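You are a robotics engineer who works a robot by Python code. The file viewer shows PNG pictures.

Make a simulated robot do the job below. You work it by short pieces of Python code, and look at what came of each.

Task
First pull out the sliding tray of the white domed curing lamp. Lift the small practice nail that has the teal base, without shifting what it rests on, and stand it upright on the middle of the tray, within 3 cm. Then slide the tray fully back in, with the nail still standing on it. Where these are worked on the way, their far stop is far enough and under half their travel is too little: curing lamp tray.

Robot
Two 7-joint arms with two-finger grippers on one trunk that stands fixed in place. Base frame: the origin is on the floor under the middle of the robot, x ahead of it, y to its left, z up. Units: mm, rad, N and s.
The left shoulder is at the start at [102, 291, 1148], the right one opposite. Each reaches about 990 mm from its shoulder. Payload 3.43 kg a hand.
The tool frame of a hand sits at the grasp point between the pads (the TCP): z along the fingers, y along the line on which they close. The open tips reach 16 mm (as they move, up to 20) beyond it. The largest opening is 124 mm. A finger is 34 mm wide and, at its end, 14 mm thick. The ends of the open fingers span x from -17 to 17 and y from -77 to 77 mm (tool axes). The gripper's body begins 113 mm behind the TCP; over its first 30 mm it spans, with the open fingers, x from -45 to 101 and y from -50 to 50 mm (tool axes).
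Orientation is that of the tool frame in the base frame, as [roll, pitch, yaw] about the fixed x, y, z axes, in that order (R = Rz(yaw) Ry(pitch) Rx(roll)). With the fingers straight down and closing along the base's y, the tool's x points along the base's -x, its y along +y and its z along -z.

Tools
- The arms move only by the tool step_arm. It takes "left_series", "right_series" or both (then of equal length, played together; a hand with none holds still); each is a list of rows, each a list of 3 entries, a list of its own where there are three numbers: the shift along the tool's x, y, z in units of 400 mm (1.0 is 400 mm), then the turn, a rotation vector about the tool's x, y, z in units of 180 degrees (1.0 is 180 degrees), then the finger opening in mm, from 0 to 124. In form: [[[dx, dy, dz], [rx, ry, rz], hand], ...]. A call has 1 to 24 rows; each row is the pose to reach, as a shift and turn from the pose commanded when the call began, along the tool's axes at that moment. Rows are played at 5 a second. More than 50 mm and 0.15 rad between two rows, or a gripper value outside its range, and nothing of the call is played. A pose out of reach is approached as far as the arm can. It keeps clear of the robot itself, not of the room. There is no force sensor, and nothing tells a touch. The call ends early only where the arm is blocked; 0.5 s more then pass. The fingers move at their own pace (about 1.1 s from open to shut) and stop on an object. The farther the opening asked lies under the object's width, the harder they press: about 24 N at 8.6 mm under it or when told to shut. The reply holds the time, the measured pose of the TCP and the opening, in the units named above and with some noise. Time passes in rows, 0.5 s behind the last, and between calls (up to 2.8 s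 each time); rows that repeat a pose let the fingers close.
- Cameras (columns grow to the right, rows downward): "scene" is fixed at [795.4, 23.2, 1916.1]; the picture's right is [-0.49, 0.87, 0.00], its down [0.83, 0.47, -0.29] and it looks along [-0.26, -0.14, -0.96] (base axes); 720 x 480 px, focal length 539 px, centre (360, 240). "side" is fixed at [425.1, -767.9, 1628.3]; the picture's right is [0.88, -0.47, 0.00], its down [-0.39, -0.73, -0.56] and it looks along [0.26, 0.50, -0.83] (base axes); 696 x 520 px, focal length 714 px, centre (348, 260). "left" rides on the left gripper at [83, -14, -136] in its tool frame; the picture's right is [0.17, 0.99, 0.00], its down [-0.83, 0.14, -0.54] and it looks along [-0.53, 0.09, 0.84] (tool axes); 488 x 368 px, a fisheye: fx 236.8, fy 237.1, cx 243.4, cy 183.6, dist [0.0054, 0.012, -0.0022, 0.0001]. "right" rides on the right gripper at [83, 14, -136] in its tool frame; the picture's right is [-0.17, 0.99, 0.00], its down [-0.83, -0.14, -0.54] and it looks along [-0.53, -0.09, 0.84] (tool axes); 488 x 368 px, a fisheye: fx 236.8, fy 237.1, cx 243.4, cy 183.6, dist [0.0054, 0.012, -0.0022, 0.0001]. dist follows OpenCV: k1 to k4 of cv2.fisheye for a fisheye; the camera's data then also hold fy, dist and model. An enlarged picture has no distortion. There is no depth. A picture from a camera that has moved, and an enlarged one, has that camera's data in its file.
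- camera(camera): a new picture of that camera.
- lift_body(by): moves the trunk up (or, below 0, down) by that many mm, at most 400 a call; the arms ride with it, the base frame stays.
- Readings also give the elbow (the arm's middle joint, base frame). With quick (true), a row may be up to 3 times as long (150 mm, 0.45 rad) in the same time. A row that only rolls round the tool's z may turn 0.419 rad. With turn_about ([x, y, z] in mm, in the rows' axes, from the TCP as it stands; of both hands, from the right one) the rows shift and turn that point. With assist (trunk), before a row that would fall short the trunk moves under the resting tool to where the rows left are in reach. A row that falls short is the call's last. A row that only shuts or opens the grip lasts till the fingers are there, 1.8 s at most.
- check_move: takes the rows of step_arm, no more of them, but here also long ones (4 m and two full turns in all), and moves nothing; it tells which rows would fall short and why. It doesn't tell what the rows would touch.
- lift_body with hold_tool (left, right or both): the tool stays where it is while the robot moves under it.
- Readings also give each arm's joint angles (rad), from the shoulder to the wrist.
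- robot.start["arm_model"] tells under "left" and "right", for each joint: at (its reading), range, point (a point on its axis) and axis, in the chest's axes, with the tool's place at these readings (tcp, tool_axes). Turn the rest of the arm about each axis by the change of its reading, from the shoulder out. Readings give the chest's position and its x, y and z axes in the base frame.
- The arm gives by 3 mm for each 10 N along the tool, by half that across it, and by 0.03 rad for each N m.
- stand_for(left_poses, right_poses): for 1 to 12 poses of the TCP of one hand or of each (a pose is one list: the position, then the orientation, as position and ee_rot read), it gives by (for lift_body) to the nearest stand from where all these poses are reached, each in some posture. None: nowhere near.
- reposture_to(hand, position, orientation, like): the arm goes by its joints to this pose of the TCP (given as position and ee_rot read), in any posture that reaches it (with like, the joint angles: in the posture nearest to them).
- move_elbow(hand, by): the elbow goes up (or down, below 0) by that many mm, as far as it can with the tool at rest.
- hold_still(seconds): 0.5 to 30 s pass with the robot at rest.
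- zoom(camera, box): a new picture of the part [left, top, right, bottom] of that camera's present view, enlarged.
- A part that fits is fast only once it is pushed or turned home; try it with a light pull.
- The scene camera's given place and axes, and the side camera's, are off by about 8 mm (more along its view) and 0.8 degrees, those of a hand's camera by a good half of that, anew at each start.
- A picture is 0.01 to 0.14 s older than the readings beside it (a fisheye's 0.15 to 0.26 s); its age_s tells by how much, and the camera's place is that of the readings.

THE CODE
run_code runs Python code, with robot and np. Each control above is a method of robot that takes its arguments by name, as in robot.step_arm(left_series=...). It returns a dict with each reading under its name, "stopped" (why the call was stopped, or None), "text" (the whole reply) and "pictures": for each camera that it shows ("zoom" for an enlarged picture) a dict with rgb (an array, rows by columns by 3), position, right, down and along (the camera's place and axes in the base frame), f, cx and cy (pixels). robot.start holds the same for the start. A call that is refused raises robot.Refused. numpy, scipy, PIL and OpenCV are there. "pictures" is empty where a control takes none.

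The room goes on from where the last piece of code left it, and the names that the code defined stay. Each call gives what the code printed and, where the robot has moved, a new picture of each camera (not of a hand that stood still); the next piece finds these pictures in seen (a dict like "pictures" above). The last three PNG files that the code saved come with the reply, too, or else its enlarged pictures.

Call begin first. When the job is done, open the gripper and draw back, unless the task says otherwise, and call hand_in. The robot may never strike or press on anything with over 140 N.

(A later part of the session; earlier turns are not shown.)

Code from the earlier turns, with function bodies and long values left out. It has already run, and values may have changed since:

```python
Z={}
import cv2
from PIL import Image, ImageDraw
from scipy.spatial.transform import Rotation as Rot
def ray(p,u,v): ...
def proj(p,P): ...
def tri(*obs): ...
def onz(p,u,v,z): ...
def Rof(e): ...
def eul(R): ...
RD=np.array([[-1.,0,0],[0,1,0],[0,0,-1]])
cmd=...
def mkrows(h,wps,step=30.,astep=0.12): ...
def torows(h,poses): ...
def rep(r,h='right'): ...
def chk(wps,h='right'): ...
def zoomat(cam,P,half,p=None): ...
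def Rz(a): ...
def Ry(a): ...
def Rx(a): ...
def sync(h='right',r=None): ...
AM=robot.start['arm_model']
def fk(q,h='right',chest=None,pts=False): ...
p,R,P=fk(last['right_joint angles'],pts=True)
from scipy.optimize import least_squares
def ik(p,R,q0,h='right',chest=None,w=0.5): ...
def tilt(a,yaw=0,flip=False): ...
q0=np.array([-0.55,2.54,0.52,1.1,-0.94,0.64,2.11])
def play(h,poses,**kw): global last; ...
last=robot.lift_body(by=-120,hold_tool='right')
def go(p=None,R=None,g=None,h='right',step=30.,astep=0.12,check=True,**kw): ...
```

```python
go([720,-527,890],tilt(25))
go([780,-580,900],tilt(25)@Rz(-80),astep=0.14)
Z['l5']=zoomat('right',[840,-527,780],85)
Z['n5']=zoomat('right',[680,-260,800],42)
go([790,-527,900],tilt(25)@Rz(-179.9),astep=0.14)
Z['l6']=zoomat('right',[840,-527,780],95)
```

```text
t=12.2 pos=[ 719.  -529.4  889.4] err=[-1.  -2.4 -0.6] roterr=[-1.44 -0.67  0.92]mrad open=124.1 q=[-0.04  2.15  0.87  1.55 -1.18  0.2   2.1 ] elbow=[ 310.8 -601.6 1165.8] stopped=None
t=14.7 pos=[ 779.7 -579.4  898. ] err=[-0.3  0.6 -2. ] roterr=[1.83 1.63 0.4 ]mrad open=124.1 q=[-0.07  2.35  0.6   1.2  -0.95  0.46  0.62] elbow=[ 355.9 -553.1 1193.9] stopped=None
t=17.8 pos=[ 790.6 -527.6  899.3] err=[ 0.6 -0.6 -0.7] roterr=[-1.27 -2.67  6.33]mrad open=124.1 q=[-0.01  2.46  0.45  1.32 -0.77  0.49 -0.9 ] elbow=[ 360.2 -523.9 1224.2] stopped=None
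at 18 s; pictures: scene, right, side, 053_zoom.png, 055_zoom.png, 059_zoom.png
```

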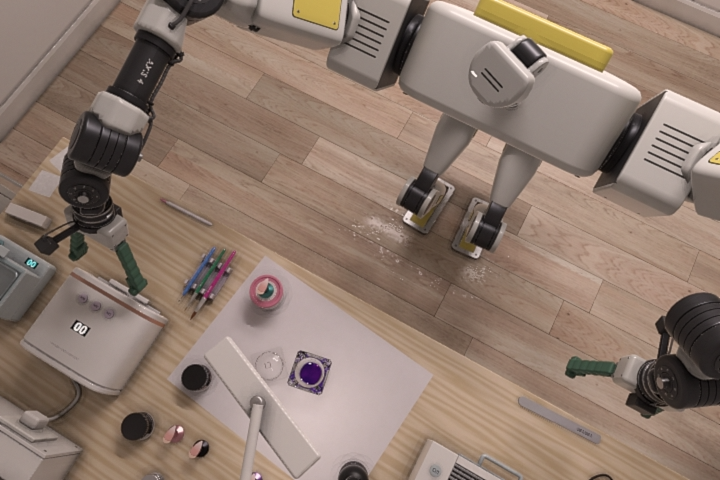

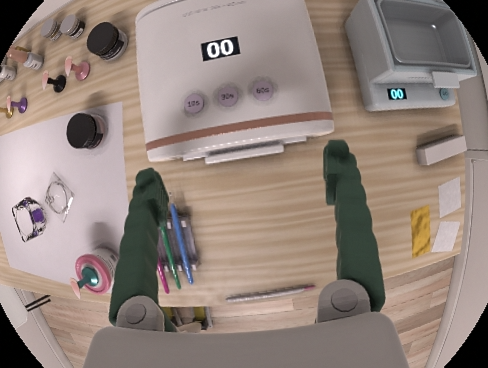

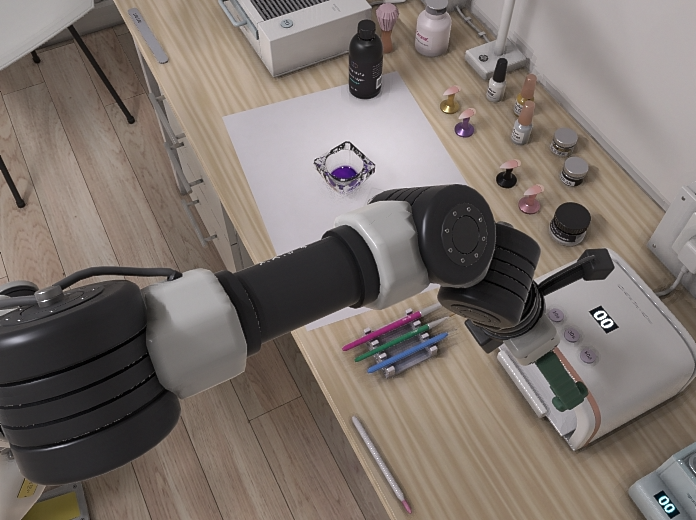

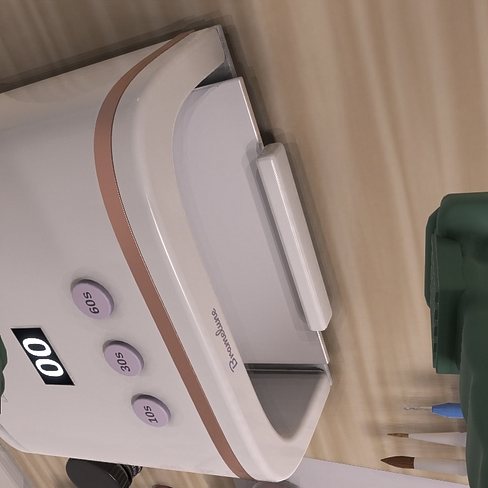

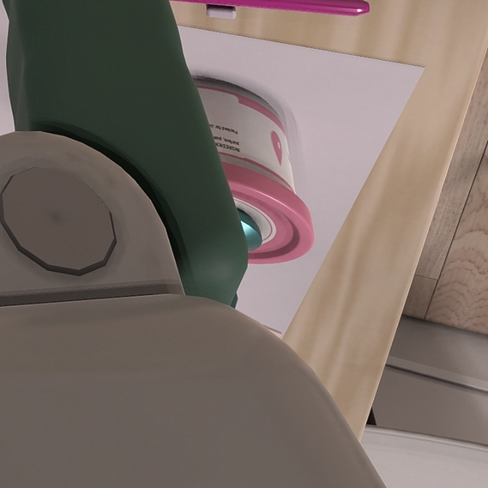

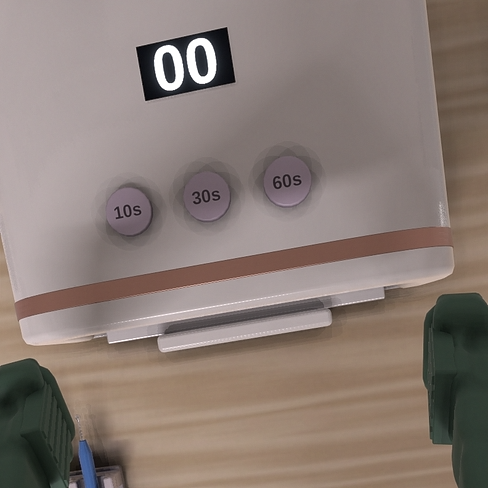

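```python
Z['l0']=Z['right_lamp'];Z['n0']=Z['right_nail'];Z['side0']=robot.start['pictures']['side']
OBS={
'10s':dict(l0=(276,316),l1=(316,389),l2=(335,428),l3=(294,391),l4=(319,382),l5=(148,411),l6=(128,211),side_lamp=(314,123),scene_lamp=(373,218)),
'30s':dict(l0=(223,321),l1=(254,396),l2=(257,434),l3=(229,379),l4=(255,389),l5=(121,358),l6=(206,196),side_lamp=(356,177),scene_lamp=(328,192)),
'60s':dict(l0=(171,324),l1=(195,403),l2=(181,439),l3=(164,366),l4=(193,394),l5=(90,299),l6=(287,181),side_lamp=(401,234),scene_lamp=(283,165)),
'disp':dict(l0=(230,357),l1=(264,449),l3=(207,436),l5=(42,356),l6=(186,64),side_lamp=(443,135),scene_lamp=(276,268)),
'trayL':dict(l0=(322,124),l1=(369,191),l2=(392,166),l3=(395,215),l4=(390,162),l5=(327,363),l6=(108,343),side_lamp=(132,177),scene_lamp=(550,215)),
'trayR':dict(l0=(82,148),l1=(98,225),l2=(72,205),l3=(114,151),l4=(73,204),l5=(240,78),l6=(384,298),side_lamp=(329,455),scene_lamp=(338,91)),
'bodyL':dict(l0=(353,119),l1=(404,186),l3=(425,223),side_lamp=(114,146)),
'bodyR':dict(l0=(51,150),l1=(66,228),l2=(36,208),l3=(77,143),l4=(36,206),l5=(219,25),side_lamp=(365,494)),
'dot':dict(l0=(362,92),l1=(415,139),l3=(468,181),l5=(405,408),l6=(78,413),side_lamp=(40,163),scene_lamp=(614,174)),
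'paper':dict(side0=(307,330),scene_nail=(333,34),n0=(57,87),n1=(11,88),n5=(425,67)),
'nailtip':dict(side_nail=(264,177),scene_nail=(347,171),n0=(264,272),n1=(298,250)),
}
def camof(k): return 'side' if k.startswith('side') else 'scene' if k.startswith('scene') else 'right'
def corr(p,c):
    M=np.array([p['right'],p['down'],p['along']]).T
    U,_,Vt=np.linalg.svd(M);M=U@Vt
    M2=M@Rot.from_rotvec(c[:3]/1000).as_matrix()
    q=dict(p);q['position']=np.array(p['position'])+M@c[3:];q['right'],q['down'],q['along']=M2.T
    return q
def bundle(OBS):
    names=list(OBS);views=sorted({v for o in OBS.values() for v in o})
    grp={v:tuple(np.round(Z[v]['position'],-1)) for v in views if camof(v)=='right'}
    G=sorted(set(grp.values()))
    X0=np.array([tri(*[(Z[v],*uv) for v,uv in OBS[n].items()])[0] for n in names])
    ci={'right':0,'side':1,'scene':2}
    def unpack(x): return x[:18].reshape(3,6),x[18:18+6*len(G)].reshape(-1,6),x[18+6*len(G):].reshape(-1,3)
    def cams(x):
        C,D,X=unpack(x)
        return {v:corr(Z[v],C[ci[camof(v)]]+(D[G.index(grp[v])] if v in grp else 0)) for v in views}
    def f(x):
        C,D,X=unpack(x);cs=cams(x);r=[]
        for n,P in zip(names,X):
            for v,uv in OBS[n].items(): r+=list((proj(cs[v],P)-uv)/1.2)
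        r+=list(C[0]/[6,6,6,3.5,3.5,3.5])+list(C[1]/[10,10,10,7,7,12])+list(C[2]/[10,10,10,7,7,12])+list((D/[1.5,1.5,1.5,.5,.5,.5]).ravel())
        return np.array(r)
    s=least_squares(f,np.r_[np.zeros(18+6*len(G)),X0.ravel()],loss='soft_l1')
    C,D,X=unpack(s.x);cs=cams(s.x)
    cov=np.linalg.inv(s.jac.T@s.jac);sd=np.sqrt(np.diag(cov));sC,_,sX=unpack(sd)
    print(C,sC[0]);print('view noise',np.abs(D).max(0))
    for n,P,e in zip(names,X,sX): print(n,P,'+-',e,{v:round(float(np.linalg.norm(proj(cs[v],P)-uv)),1) for v,uv in OBS[n].items()})
    return dict(zip(['right','side','scene'],C)),dict(zip(names,X)),cs
CAL,PT,CS=bundle(OBS)
def cz(k): return CS[k] if k in CS else corr(Z[k],CAL[camof(k)])
```

```text
[[ 5.74 -5.36 -2.07  3.8  -3.15 -5.85]
 [ 1.02 -4.06 -7.64  1.93 -1.48 -7.98]
 [ 8.88  8.28  0.95  4.98 -3.61  1.54]] [2.84 2.57 3.36 0.84 1.37 1.93]
view noise [5.19 0.9  0.87 0.59 0.71 0.99]
10s [ 866.93 -491.58  849.99] +- [1.1  0.65 2.04] {'l0': 0.3, 'l1': 2.6, 'l2': 0.3, 'l3': 0.6, 'l4': 0.6, 'l5': 1.7, 'l6': 1.3, 'side_lamp': 0.8, 'scene_lamp': 0.1}
30s [ 867.18 -523.84  849.94] +- [1.1  0.63 2.04] {'l0': 0.8, 'l1': 1.6, 'l2': 0.4, 'l3': 0.8, 'l4': 0.9, 'l5': 1.0, 'l6': 0.7, 'side_lamp': 0.8, 'scene_lamp': 0.5}
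60s [ 867.5  -556.04  849.5 ] +- [1.12 0.65 2.04] {'l0': 0.3, 'l1': 1.3, 'l2': 0.5, 'l3': 0.1, 'l4': 0.7, 'l5': 0.6, 'l6': 0.3, 'side_lamp': 0.6, 'scene_lamp': 0.7}
disp [ 917.35 -523.58  848.8 ] +- [1.32 0.75 2.07] {'l0': 0.5, 'l1': 0.3, 'l3': 0.5, 'l5': 0.8, 'l6': 0.5, 'side_lamp': 1.4, 'scene_lamp': 0.8}
trayL [ 817.92 -441.78  756.51] +- [1.02 0.66 2.27] {'l0': 0.9, 'l1': 1.0, 'l2': 1.2, 'l3': 1.4, 'l4': 1.2, 'l5': 1.2, 'l6': 1.6, 'side_lamp': 0.7, 'scene_lamp': 0.9}
trayR [ 818.63 -606.42  755.93] +- [1.06 0.7  2.25] {'l0': 1.0, 'l1': 1.4, 'l2': 0.4, 'l3': 1.6, 'l4': 1.7, 'l5': 1.6, 'l6': 0.8, 'side_lamp': 0.3, 'scene_lamp': 0.5}
bodyL [ 822.26 -419.98  751.16] +- [1.61 0.96 2.66] {'l0': 0.1, 'l1': 1.1, 'l3': 1.4, 'side_lamp': 1.2}
bodyR [ 822.92 -628.45  751.39] +- [1.24 0.81 2.31] {'l0': 1.6, 'l1': 0.7, 'l2': 0.5, 'l3': 0.9, 'l4': 1.3, 'l5': 1.1, 'side_lamp': 2.1}
dot [ 777.31 -417.47  765.17] +- [0.92 0.71 2.3 ] {'l0': 0.7, 'l1': 0.5, 'l3': 0.8, 'l5': 0.7, 'l6': 2.3, 'side_lamp': 0.5, 'scene_lamp': 0.7}
paper [ 597.09 -315.24  744.73] +- [1.08 1.05 2.48] {'side0': 1.5, 'scene_nail': 0.5, 'n0': 0.5, 'n1': 0.9, 'n5': 1.2}
nailtip [ 651.4  -257.57  838.53] +- [1.17 1.19 2.33] {'side_nail': 0.4, 'scene_nail': 0.5, 'n0': 1.2, 'n1': 0.9}
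at 18 s; pictures: none, as the robot has not moved
```

```python
def boxedges(lo,hi):
    import itertools
    c=[np.array(x,float) for x in itertools.product(*zip(lo,hi))]
    return [(a,b) for i,a in enumerate(c) for b in c[i+1:] if np.sum(a!=b)==1]
def overlay(p,edges,center=None,half=120,scale=3,col=(255,0,0)):
    im=Image.fromarray(p['rgb'])
    u,v=proj(p,center) if center is not None else (im.width/2,im.height/2)
    x0,y0=int(u-half),int(v-half)
    im=im.crop((x0,y0,x0+2*half,y0+2*half)).resize((int(2*half*scale),)*2,Image.BICUBIC)
    d=ImageDraw.Draw(im)
    for a,b in edges:
        A=(proj(p,a)-[x0,y0])*scale;B=(proj(p,b)-[x0,y0])*scale
        d.line([tuple(A),tuple(B)],fill=col)
    return im
def sheet(ims,name,cols=3):
    w,h=ims[0].size;rows=(len(ims)+cols-1)//cols
    S=Image.new('RGB',(w*cols,h*rows))
    for i,im in enumerate(ims):S.paste(im.resize((w,h)),((i%cols)*w,(i//cols)*h))
    S.save(name)
E=boxedges([808,-573,756],[818,-475,770])
sheet([overlay(cz(k),E,[814,-524,762],125,2) for k in ['l2','l3','l4','l5','l6','side_lamp']],'h.png')
print('tray back',onz(cz('l4'),143,293,756),onz(cz('l4'),359,267,756))
print('mouth top',tri((cz('l4'),247,344),(cz('l2'),242,339),(cz('l3'),257,293),(cz('l5'),225,340),(cz('l1'),244,321)))
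```

```text
tray back [ 995.88 -609.79  756.  ] [ 996.4  -439.62  756.  ]
mouth top (array([ 821.23, -523.19,  836.44]), array([0.49, 0.41, 0.1 , 0.58, 1.03]))
at 18 s; pictures: h.png
```

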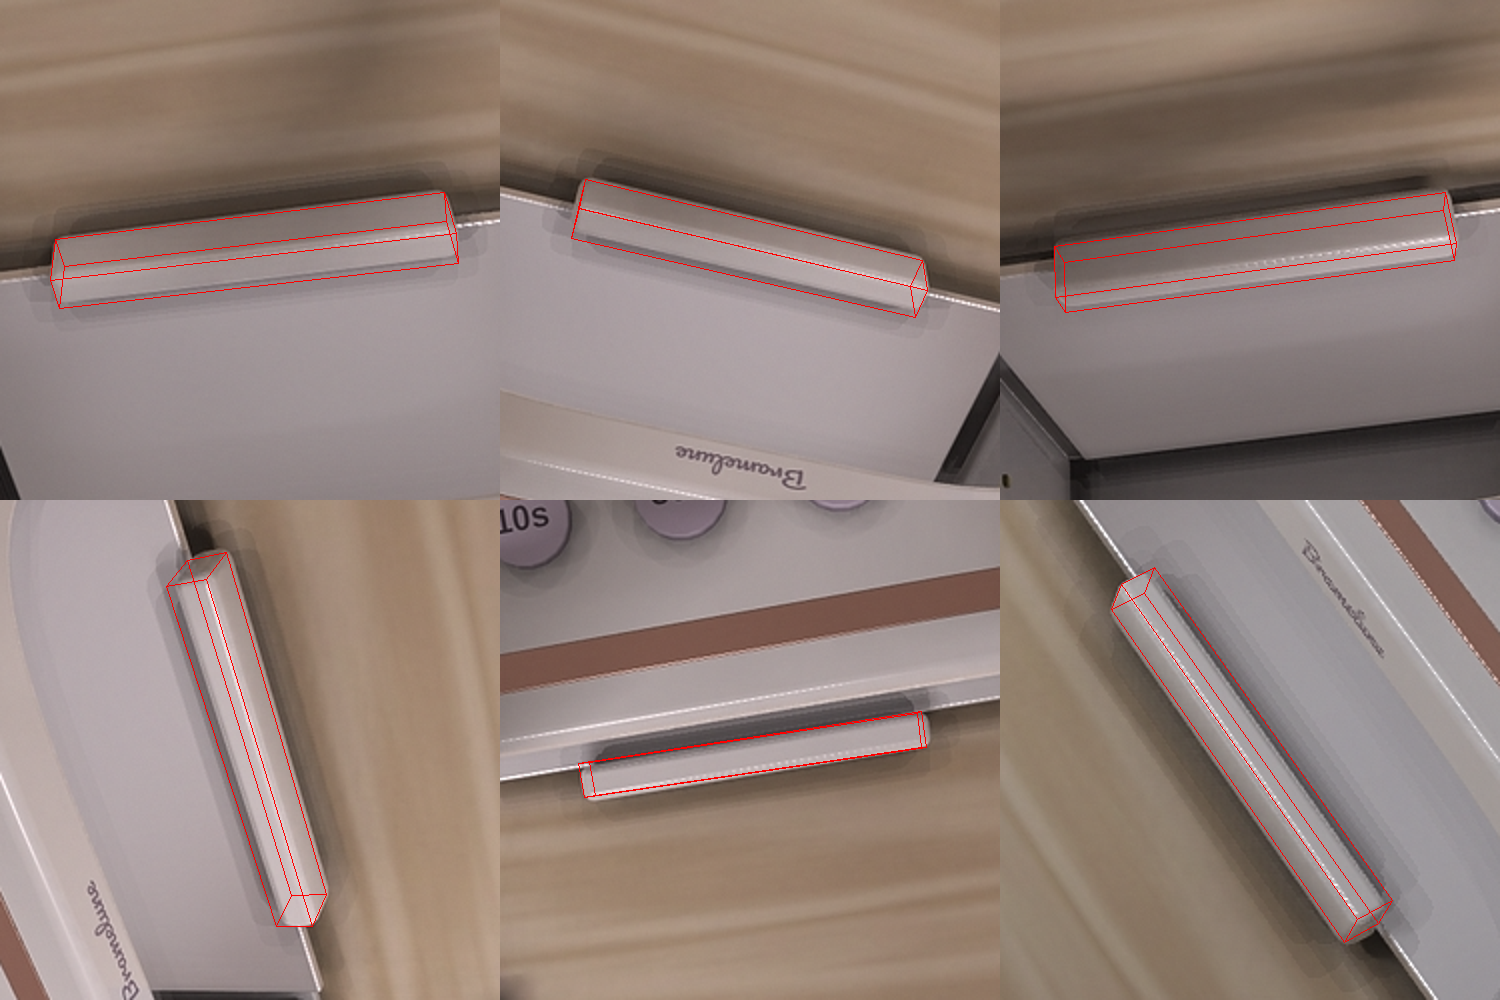

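```python
RF=tilt(30)@Rz(180)
go([770,-524,860],RF)
go([780,-524,810],RF)
p=robot.camera(camera='right')['pictures']['right']
Z['fL']=robot.zoom(camera='right',box=[115,150,195,230])['pictures']['zoom']
Z['fR']=robot.zoom(camera='right',box=[300,125,380,205])['pictures']['zoom']
Z['side_f']=robot.zoom(camera='side',box=[450,330,610,450])['pictures']['zoom']
def fingeredges(r,h='right',tip=16,back=-25,op=None):
    p=np.array(r[h+'_position']);R=Rof(r[h+'_ee_rot']);g=(op or r[h+'_opening'])/2
    E=boxedges([-17,g,back],[17,g+14,tip])+boxedges([-17,-g-14,back],[17,-g,tip])
    return [(p+R@a,p+R@b) for a,b in E]
E=fingeredges(last)
sheet([overlay(cz('fL'),E,None,244,1.4),overlay(cz('fR'),E,None,244,1.4),overlay(cz('side_f'),E,None,244,1.4)],'f.png')
```

```text
t=18.6 pos=[ 772.  -527.1  858.3] err=[ 2.  -3.1 -1.7] roterr=[-2.25  2.59  3.71]mrad open=124.1 q=[ 0.03  2.33  0.44  1.54 -0.7   0.26 -0.87] elbow=[ 331.8 -562.1 1207. ] stopped=None
t=19.4 pos=[ 780.  -526.4  810.6] err=[ 0.  -2.4  0.6] roterr=[-2.25  3.59  2.71]mrad open=124.1 q=[-0.08  2.33  0.44  1.51 -0.62  0.21 -0.86] elbow=[ 355.7 -559.  1186.6] stopped=None
at 19 s; pictures: scene, right, side
```

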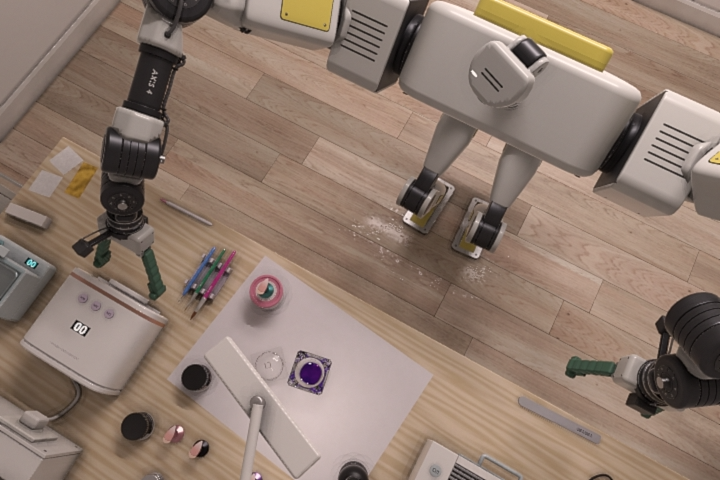

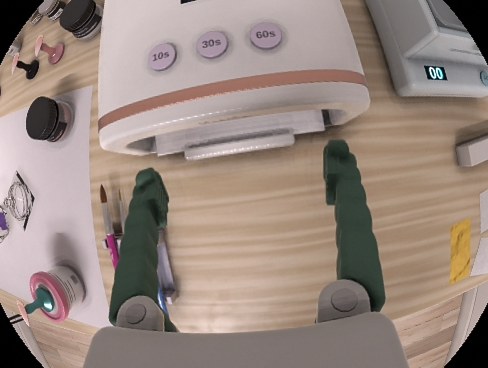

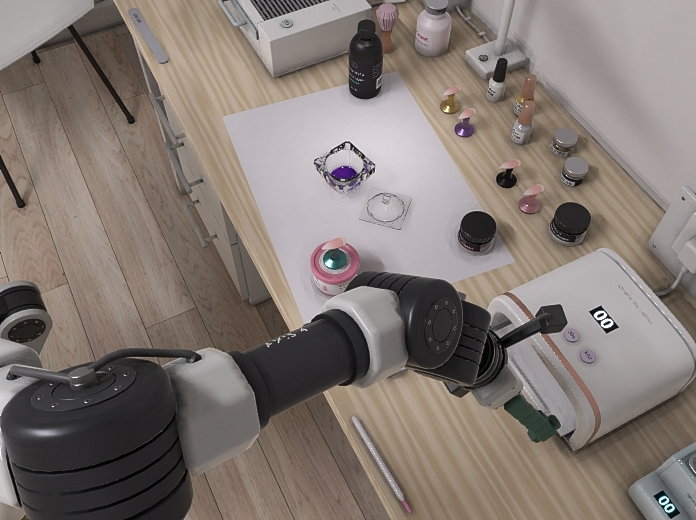

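View /workdir/runs/start0/f.png

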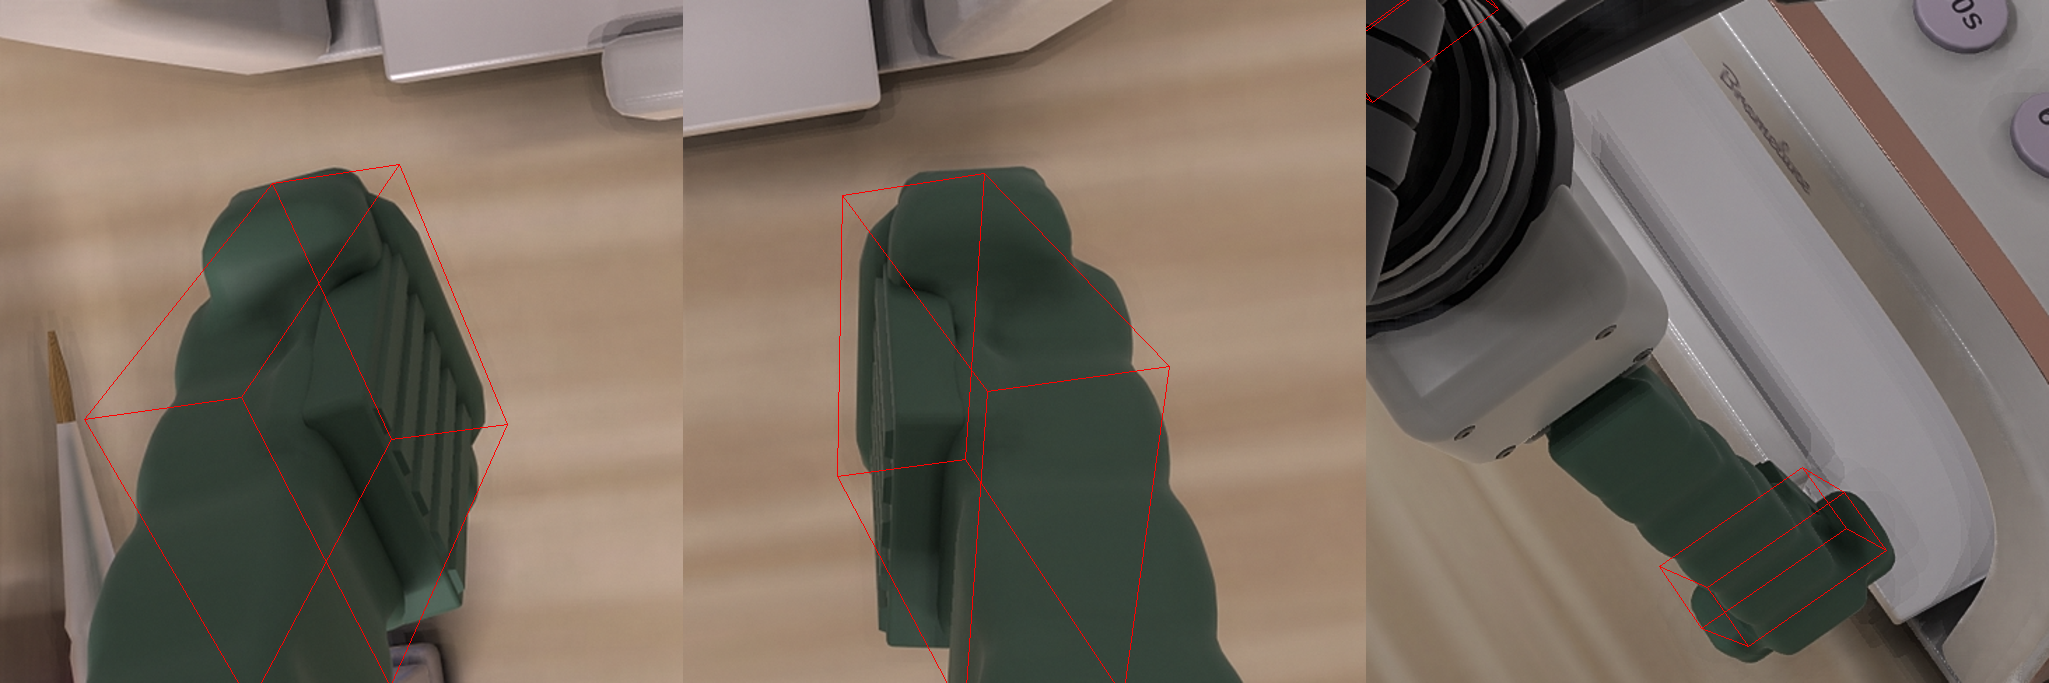

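```python
def grip(g,h='right',n=1):
    return play(h,[(cmd[h][0].copy(),cmd[h][1].copy(),float(g))]*n)
go([760,-524,815])
ims=[]
for g in [99,50,16]:
    grip(g)
    Z['f%d'%g]=robot.zoom(camera='right',box=[125,110,365,290])['pictures']['zoom']
    ims.append(overlay(cz('f%d'%g),fingeredges(last),None,244,1.3))
Z['f16b']=robot.zoom(camera='right',box=[205,135,295,225])['pictures']['zoom']
ims.append(overlay(cz('f16b'),fingeredges(last),None,244,1.3))
Z['side_f2']=robot.zoom(camera='side',box=[440,300,600,420])['pictures']['zoom']
ims.append(overlay(cz('side_f2'),fingeredges(last),None,244,1.3))
Z['scene_f2']=robot.zoom(camera='scene',box=[70,200,190,280])['pictures']['zoom']
ims.append(overlay(cz('scene_f2'),fingeredges(last),None,244,1.3))
sheet(ims,'f2.png')
```

```text
t=20.3 pos=[ 758.8 -527.7  814.3] err=[-1.2 -3.7 -0.7] roterr=[-3.98  0.58  4.7 ]mrad open=124.1 q=[-0.02  2.29  0.42  1.6  -0.64  0.17 -0.86] elbow=[ 337.5 -569.7 1187.1] stopped=None
t=21.1 pos=[ 757.6 -528.3  814.9] err=[-2.4 -4.3 -0.1] roterr=[-2.24 -2.41  3.7 ]mrad open=98.7 q=[-0.01  2.29  0.42  1.6  -0.64  0.17 -0.86] elbow=[ 334.8 -571.8 1190.1] stopped=None
t=22.1 pos=[ 757.6 -528.3  814.5] err=[-2.4 -4.3 -0.5] roterr=[-2.24 -2.41  3.7 ]mrad open=49.9 q=[-0.01  2.29  0.42  1.6  -0.64  0.17 -0.86] elbow=[ 335.6 -571.8 1190.3] stopped=None
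t=22.9 pos=[ 757.6 -528.2  814.6] err=[-2.4 -4.2 -0.4] roterr=[-2.24 -2.41  3.7 ]mrad open=16.0 q=[-0.01  2.29  0.42  1.6  -0.64  0.17 -0.86] elbow=[ 338.1 -572.6 1187.2] stopped=None
at 23 s; pictures: scene, right, side, f2.png
```

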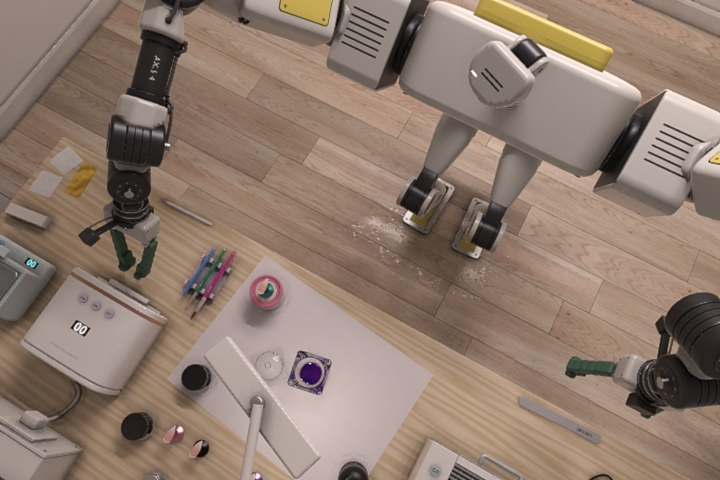

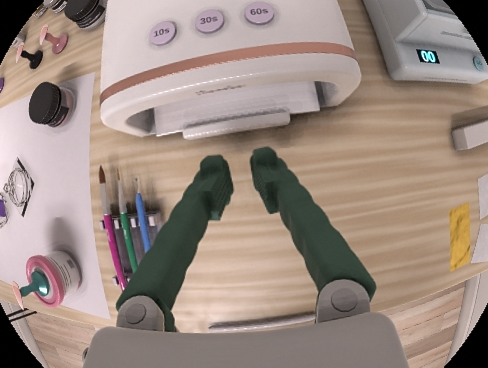

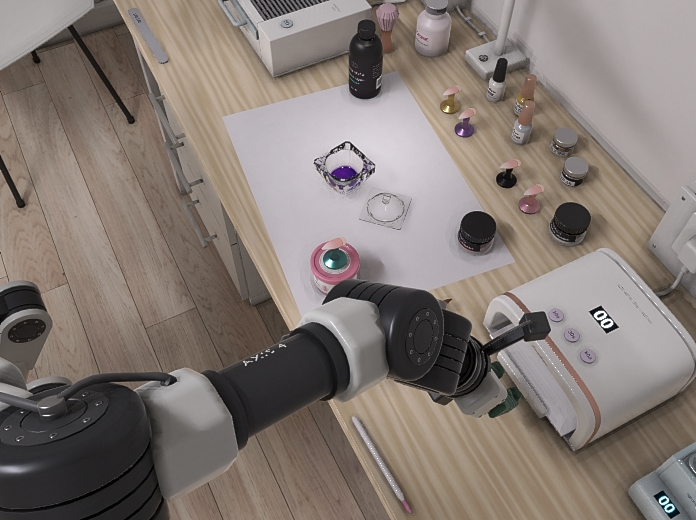

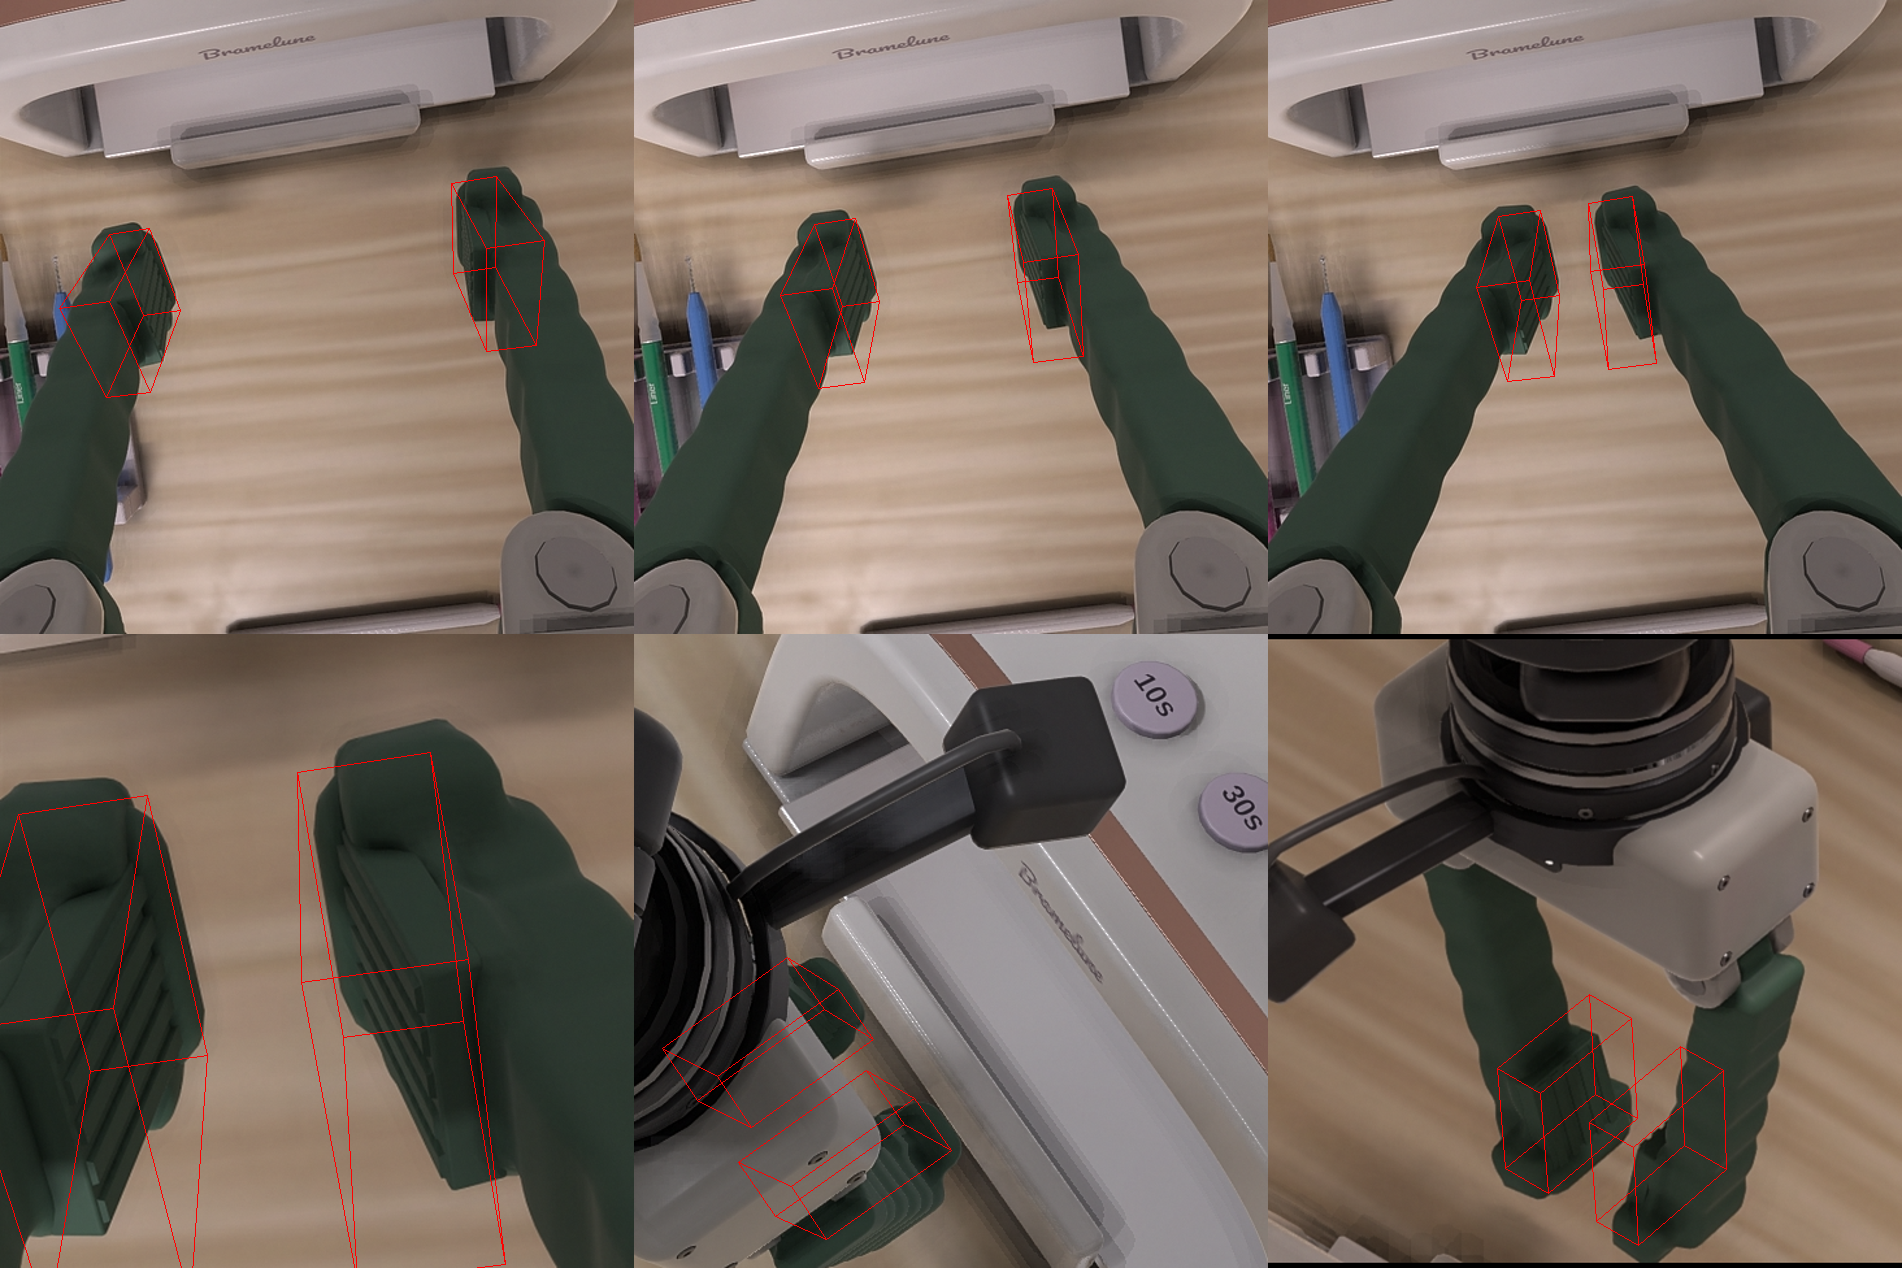

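View /workdir/runs/start0/f2.png

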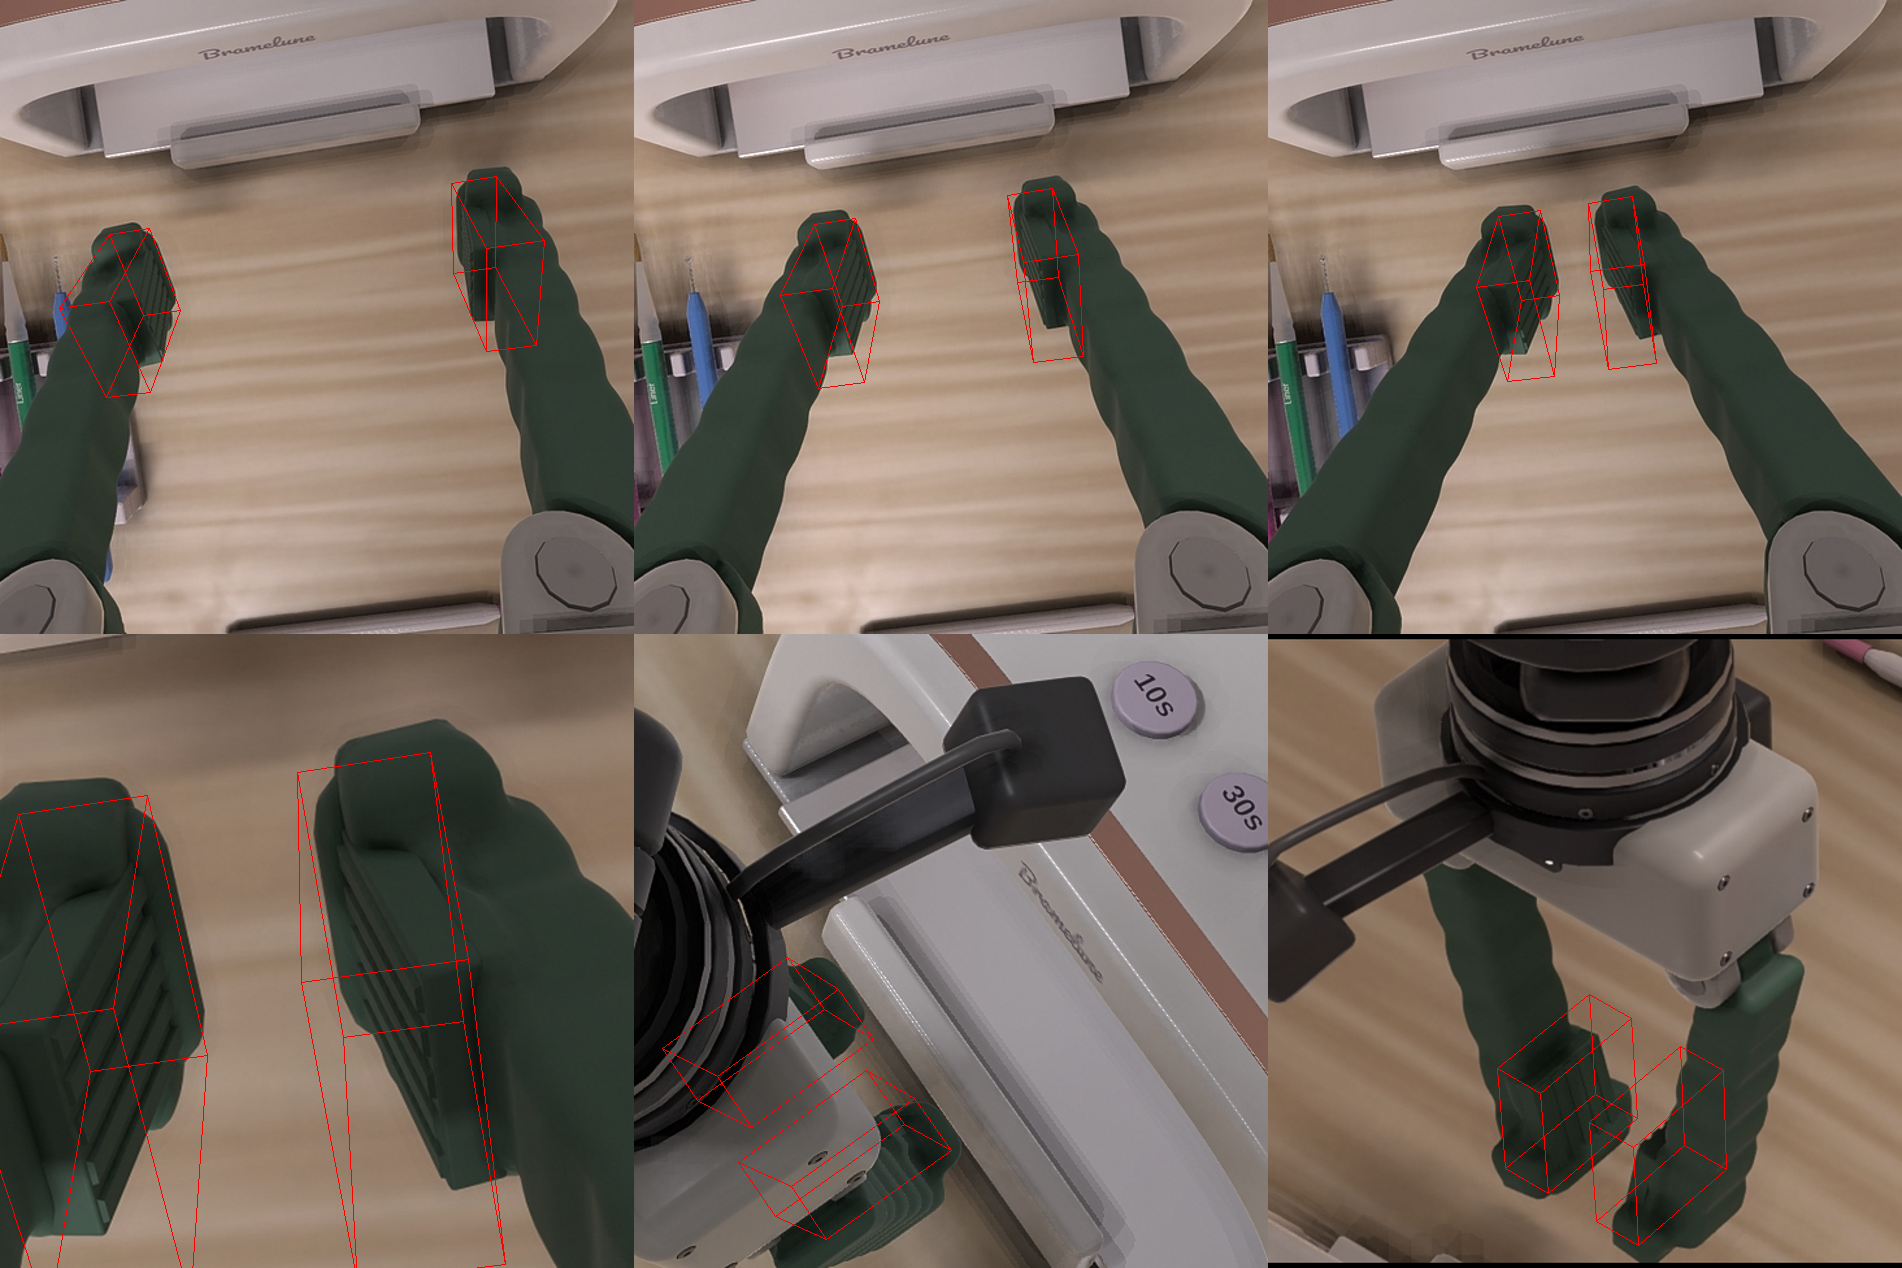

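```python
def fixcmd(dp,dr=(0,0,0),h='right'):
    cmd[h][0]=cmd[h][0]+np.array(dp,float);cmd[h][1]=Rot.from_rotvec(np.array(dr)/1000).as_matrix()@cmd[h][1]
fixcmd([-0.5,-3,-0.7],[-2.5,0.5,3.7])
grip(124)
go([780,-524,795],RF,step=15)
go([802,-524,780],step=8)
HE=boxedges([807.5,-574,753],[818,-474.5,770])
def look3(name,extra=[],box=[125,100,365,280],sbox=[480,335,600,425],scbox=[70,230,190,310]):
    E=fingeredges(last,tip=17.5)+extra;ims=[]
    for cam,b in (('right',box),('side',sbox),('scene',scbox)):
        k=cam+'_'+name;Z[k]=robot.zoom(camera=cam,box=b)['pictures']['zoom'];ims.append(overlay(cz(k),E,None,244,1.35))
    sheet(ims,name+'.png')
look3('a1',HE)
```

```text
t=24.3 pos=[ 757.6 -528.3  814.5] err=[-1.9 -1.3  0.2] roterr=[ 0.27 -2.91  0.  ]mrad open=124.0 q=[-0.01  2.29  0.42  1.6  -0.64  0.17 -0.86] elbow=[ 338.1 -572.6 1187.2] stopped=None
t=25.2 pos=[ 780.6 -522.9  793.9] err=[ 0.6  1.1 -1.1] roterr=[-3.11  0.59  3.2 ]mrad open=124.0 q=[-0.11  2.33  0.44  1.52 -0.59  0.18 -0.85] elbow=[ 359.9 -560.1 1178.9] stopped=None
t=26.4 pos=[ 803.2 -523.6  778.8] err=[ 1.2  0.4 -1.2] roterr=[-3.11  0.59  3.2 ]mrad open=124.0 q=[-0.19  2.37  0.46  1.44 -0.56  0.2  -0.85] elbow=[ 380.6 -547.2 1166.7] stopped=None
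at 26 s; pictures: scene, right, side, a1.png
```

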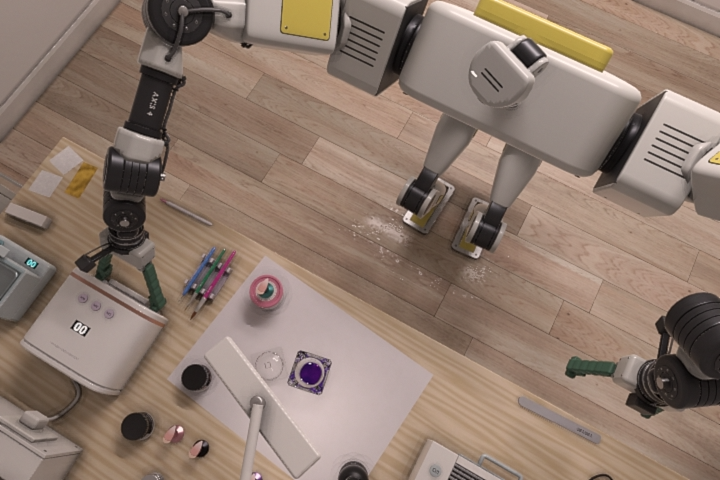

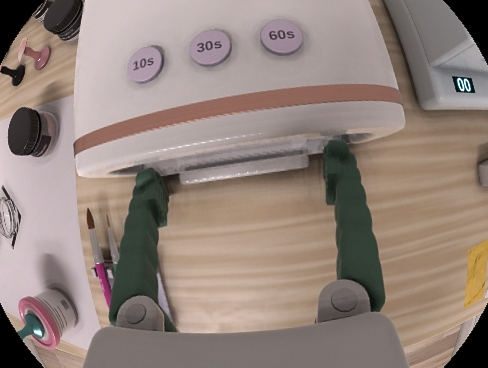

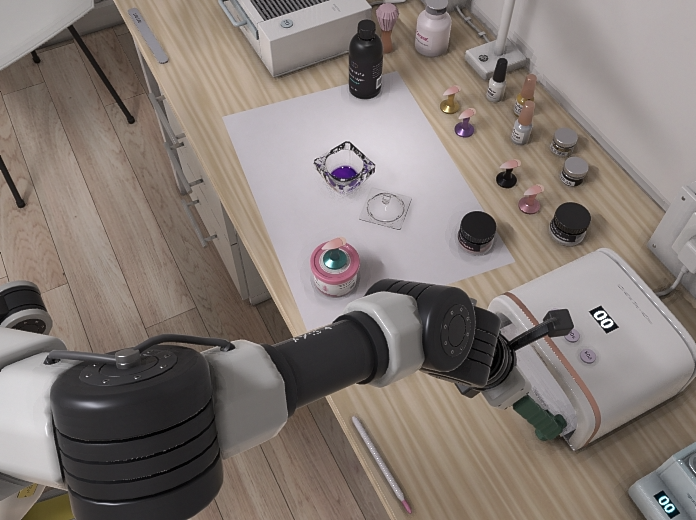

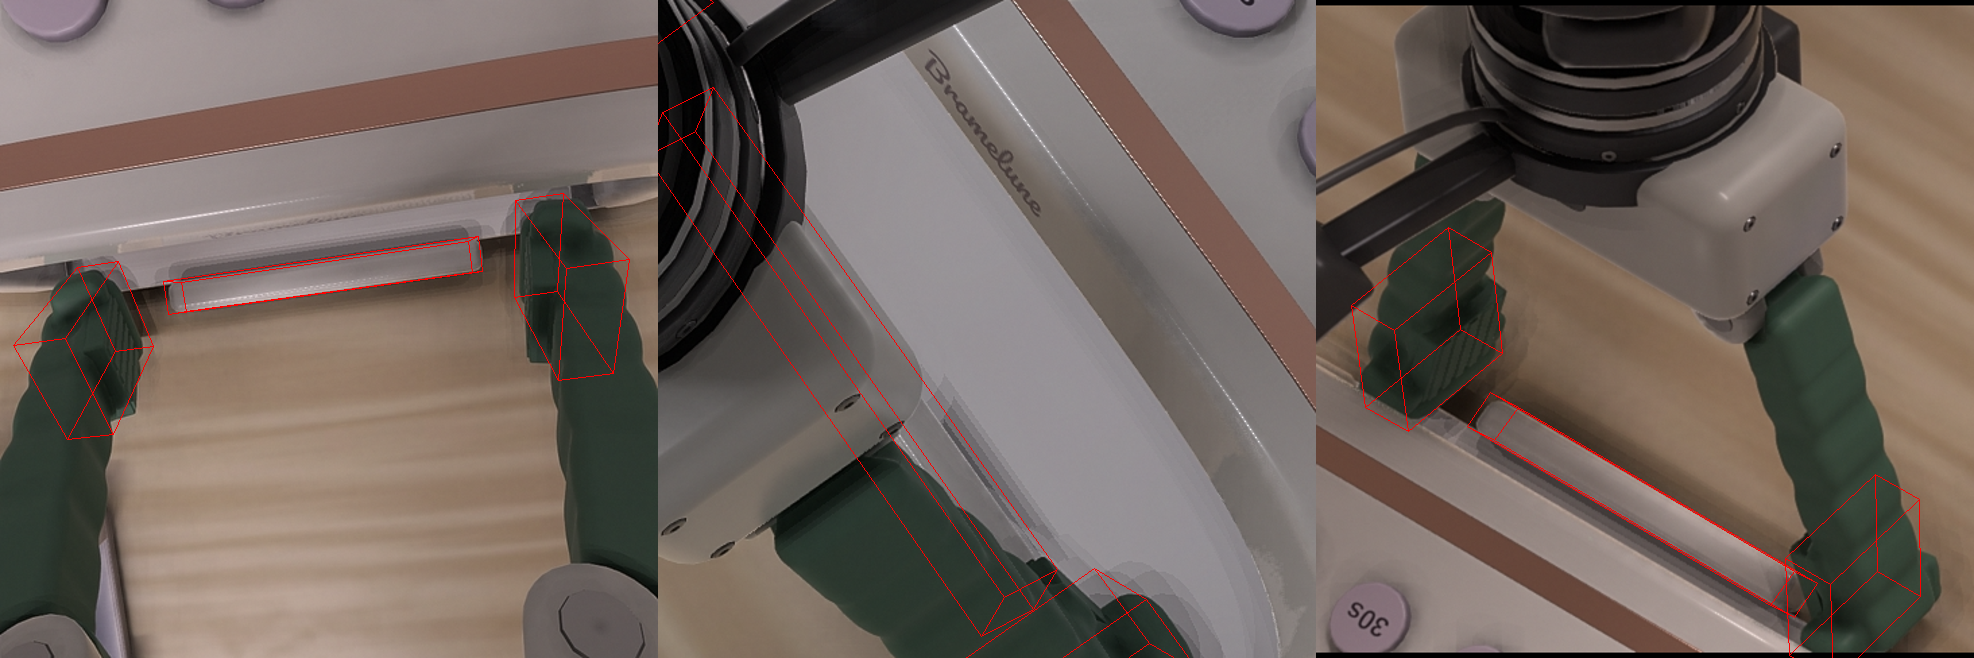

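```python
Z['scene_ref']=robot.zoom(camera='scene',box=[20,290,140,370])['pictures']['zoom']
Z['side_ref']=robot.zoom(camera='side',box=[545,275,661,361])['pictures']['zoom']
def lampshift():
    out=[]
    for cam,b,k,t in (('scene',[20,290,140,370],'scene_ref',(290,170,440,290)),('side',[545,275,661,361],'side_ref',(270,180,440,350))):
        p=robot.zoom(camera=cam,box=b)['pictures']['zoom']
        g0=cv2.cvtColor(Z[k]['rgb'],cv2.COLOR_RGB2GRAY);g1=cv2.cvtColor(p['rgb'],cv2.COLOR_RGB2GRAY)
        m=cv2.matchTemplate(g1,g0[t[1]:t[3],t[0]:t[2]],cv2.TM_CCOEFF_NORMED);_,mx,_,loc=cv2.minMaxLoc(m)
        c=np.array([(t[0]+t[2])/2,(t[1]+t[3])/2]);d=np.array(loc)-t[:2]
        q=cz(k);out.append((cam,round(mx,2),d,(onz(q,*(c+d),849)-onz(q,*c,849))[:2]))
    print('lamp shift',out)
go([804,-524.5,776],step=4)
grip(104);grip(91,n=3)
lampshift()
go([784,-524.6,776],step=5)
lampshift()
look3('a2',[(a+[-20,0,0],b+[-20,0,0]) for a,b in HE])
```

```text
t=27.1 pos=[ 803.9 -523.2  775. ] err=[-0.1  1.3 -1. ] roterr=[-3.11  0.59  3.2 ]mrad open=124.0 q=[-0.2   2.38  0.46  1.43 -0.55  0.2  -0.85] elbow=[ 383.4 -547.1 1165.9] stopped=None
t=28.3 pos=[ 803.1 -524.   775.9] err=[-0.9  0.5 -0.1] roterr=[ 0.51 -1.4  -0.7 ]mrad open=104.1 q=[-0.2   2.37  0.46  1.43 -0.55  0.2  -0.84] elbow=[ 383.4 -547.1 1165.9] stopped=None
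t=29.5 pos=[ 803.1 -524.6  776.9] err=[-0.9 -0.1  0.9] roterr=[ 0.51 -3.4  -0.7 ]mrad open=99.9 q=[-0.2   2.37  0.46  1.43 -0.55  0.2  -0.85] elbow=[ 381.3 -550.2 1163.9] stopped=None
lamp shift [('scene', 1.0, array([0, 0]), array([0., 0.])), ('side', 0.99, array([0, 0]), array([0., 0.]))]
t=30.9 pos=[ 785.1 -525.   777.4] err=[ 1.1 -0.4  1.4] roterr=[ 0.49 -8.4  -5.7 ]mrad open=99.9 q=[-0.15  2.33  0.44  1.51 -0.56  0.15 -0.84] elbow=[ 367.8 -561.8 1165.6] stopped=None
lamp shift [('scene', 0.99, array([ 1, -1]), array([-0.42,  0.08])), ('side', 0.99, array([-2,  1]), array([-0.53,  0.  ]))]
at 31 s; pictures: scene, right, side, a2.png
```

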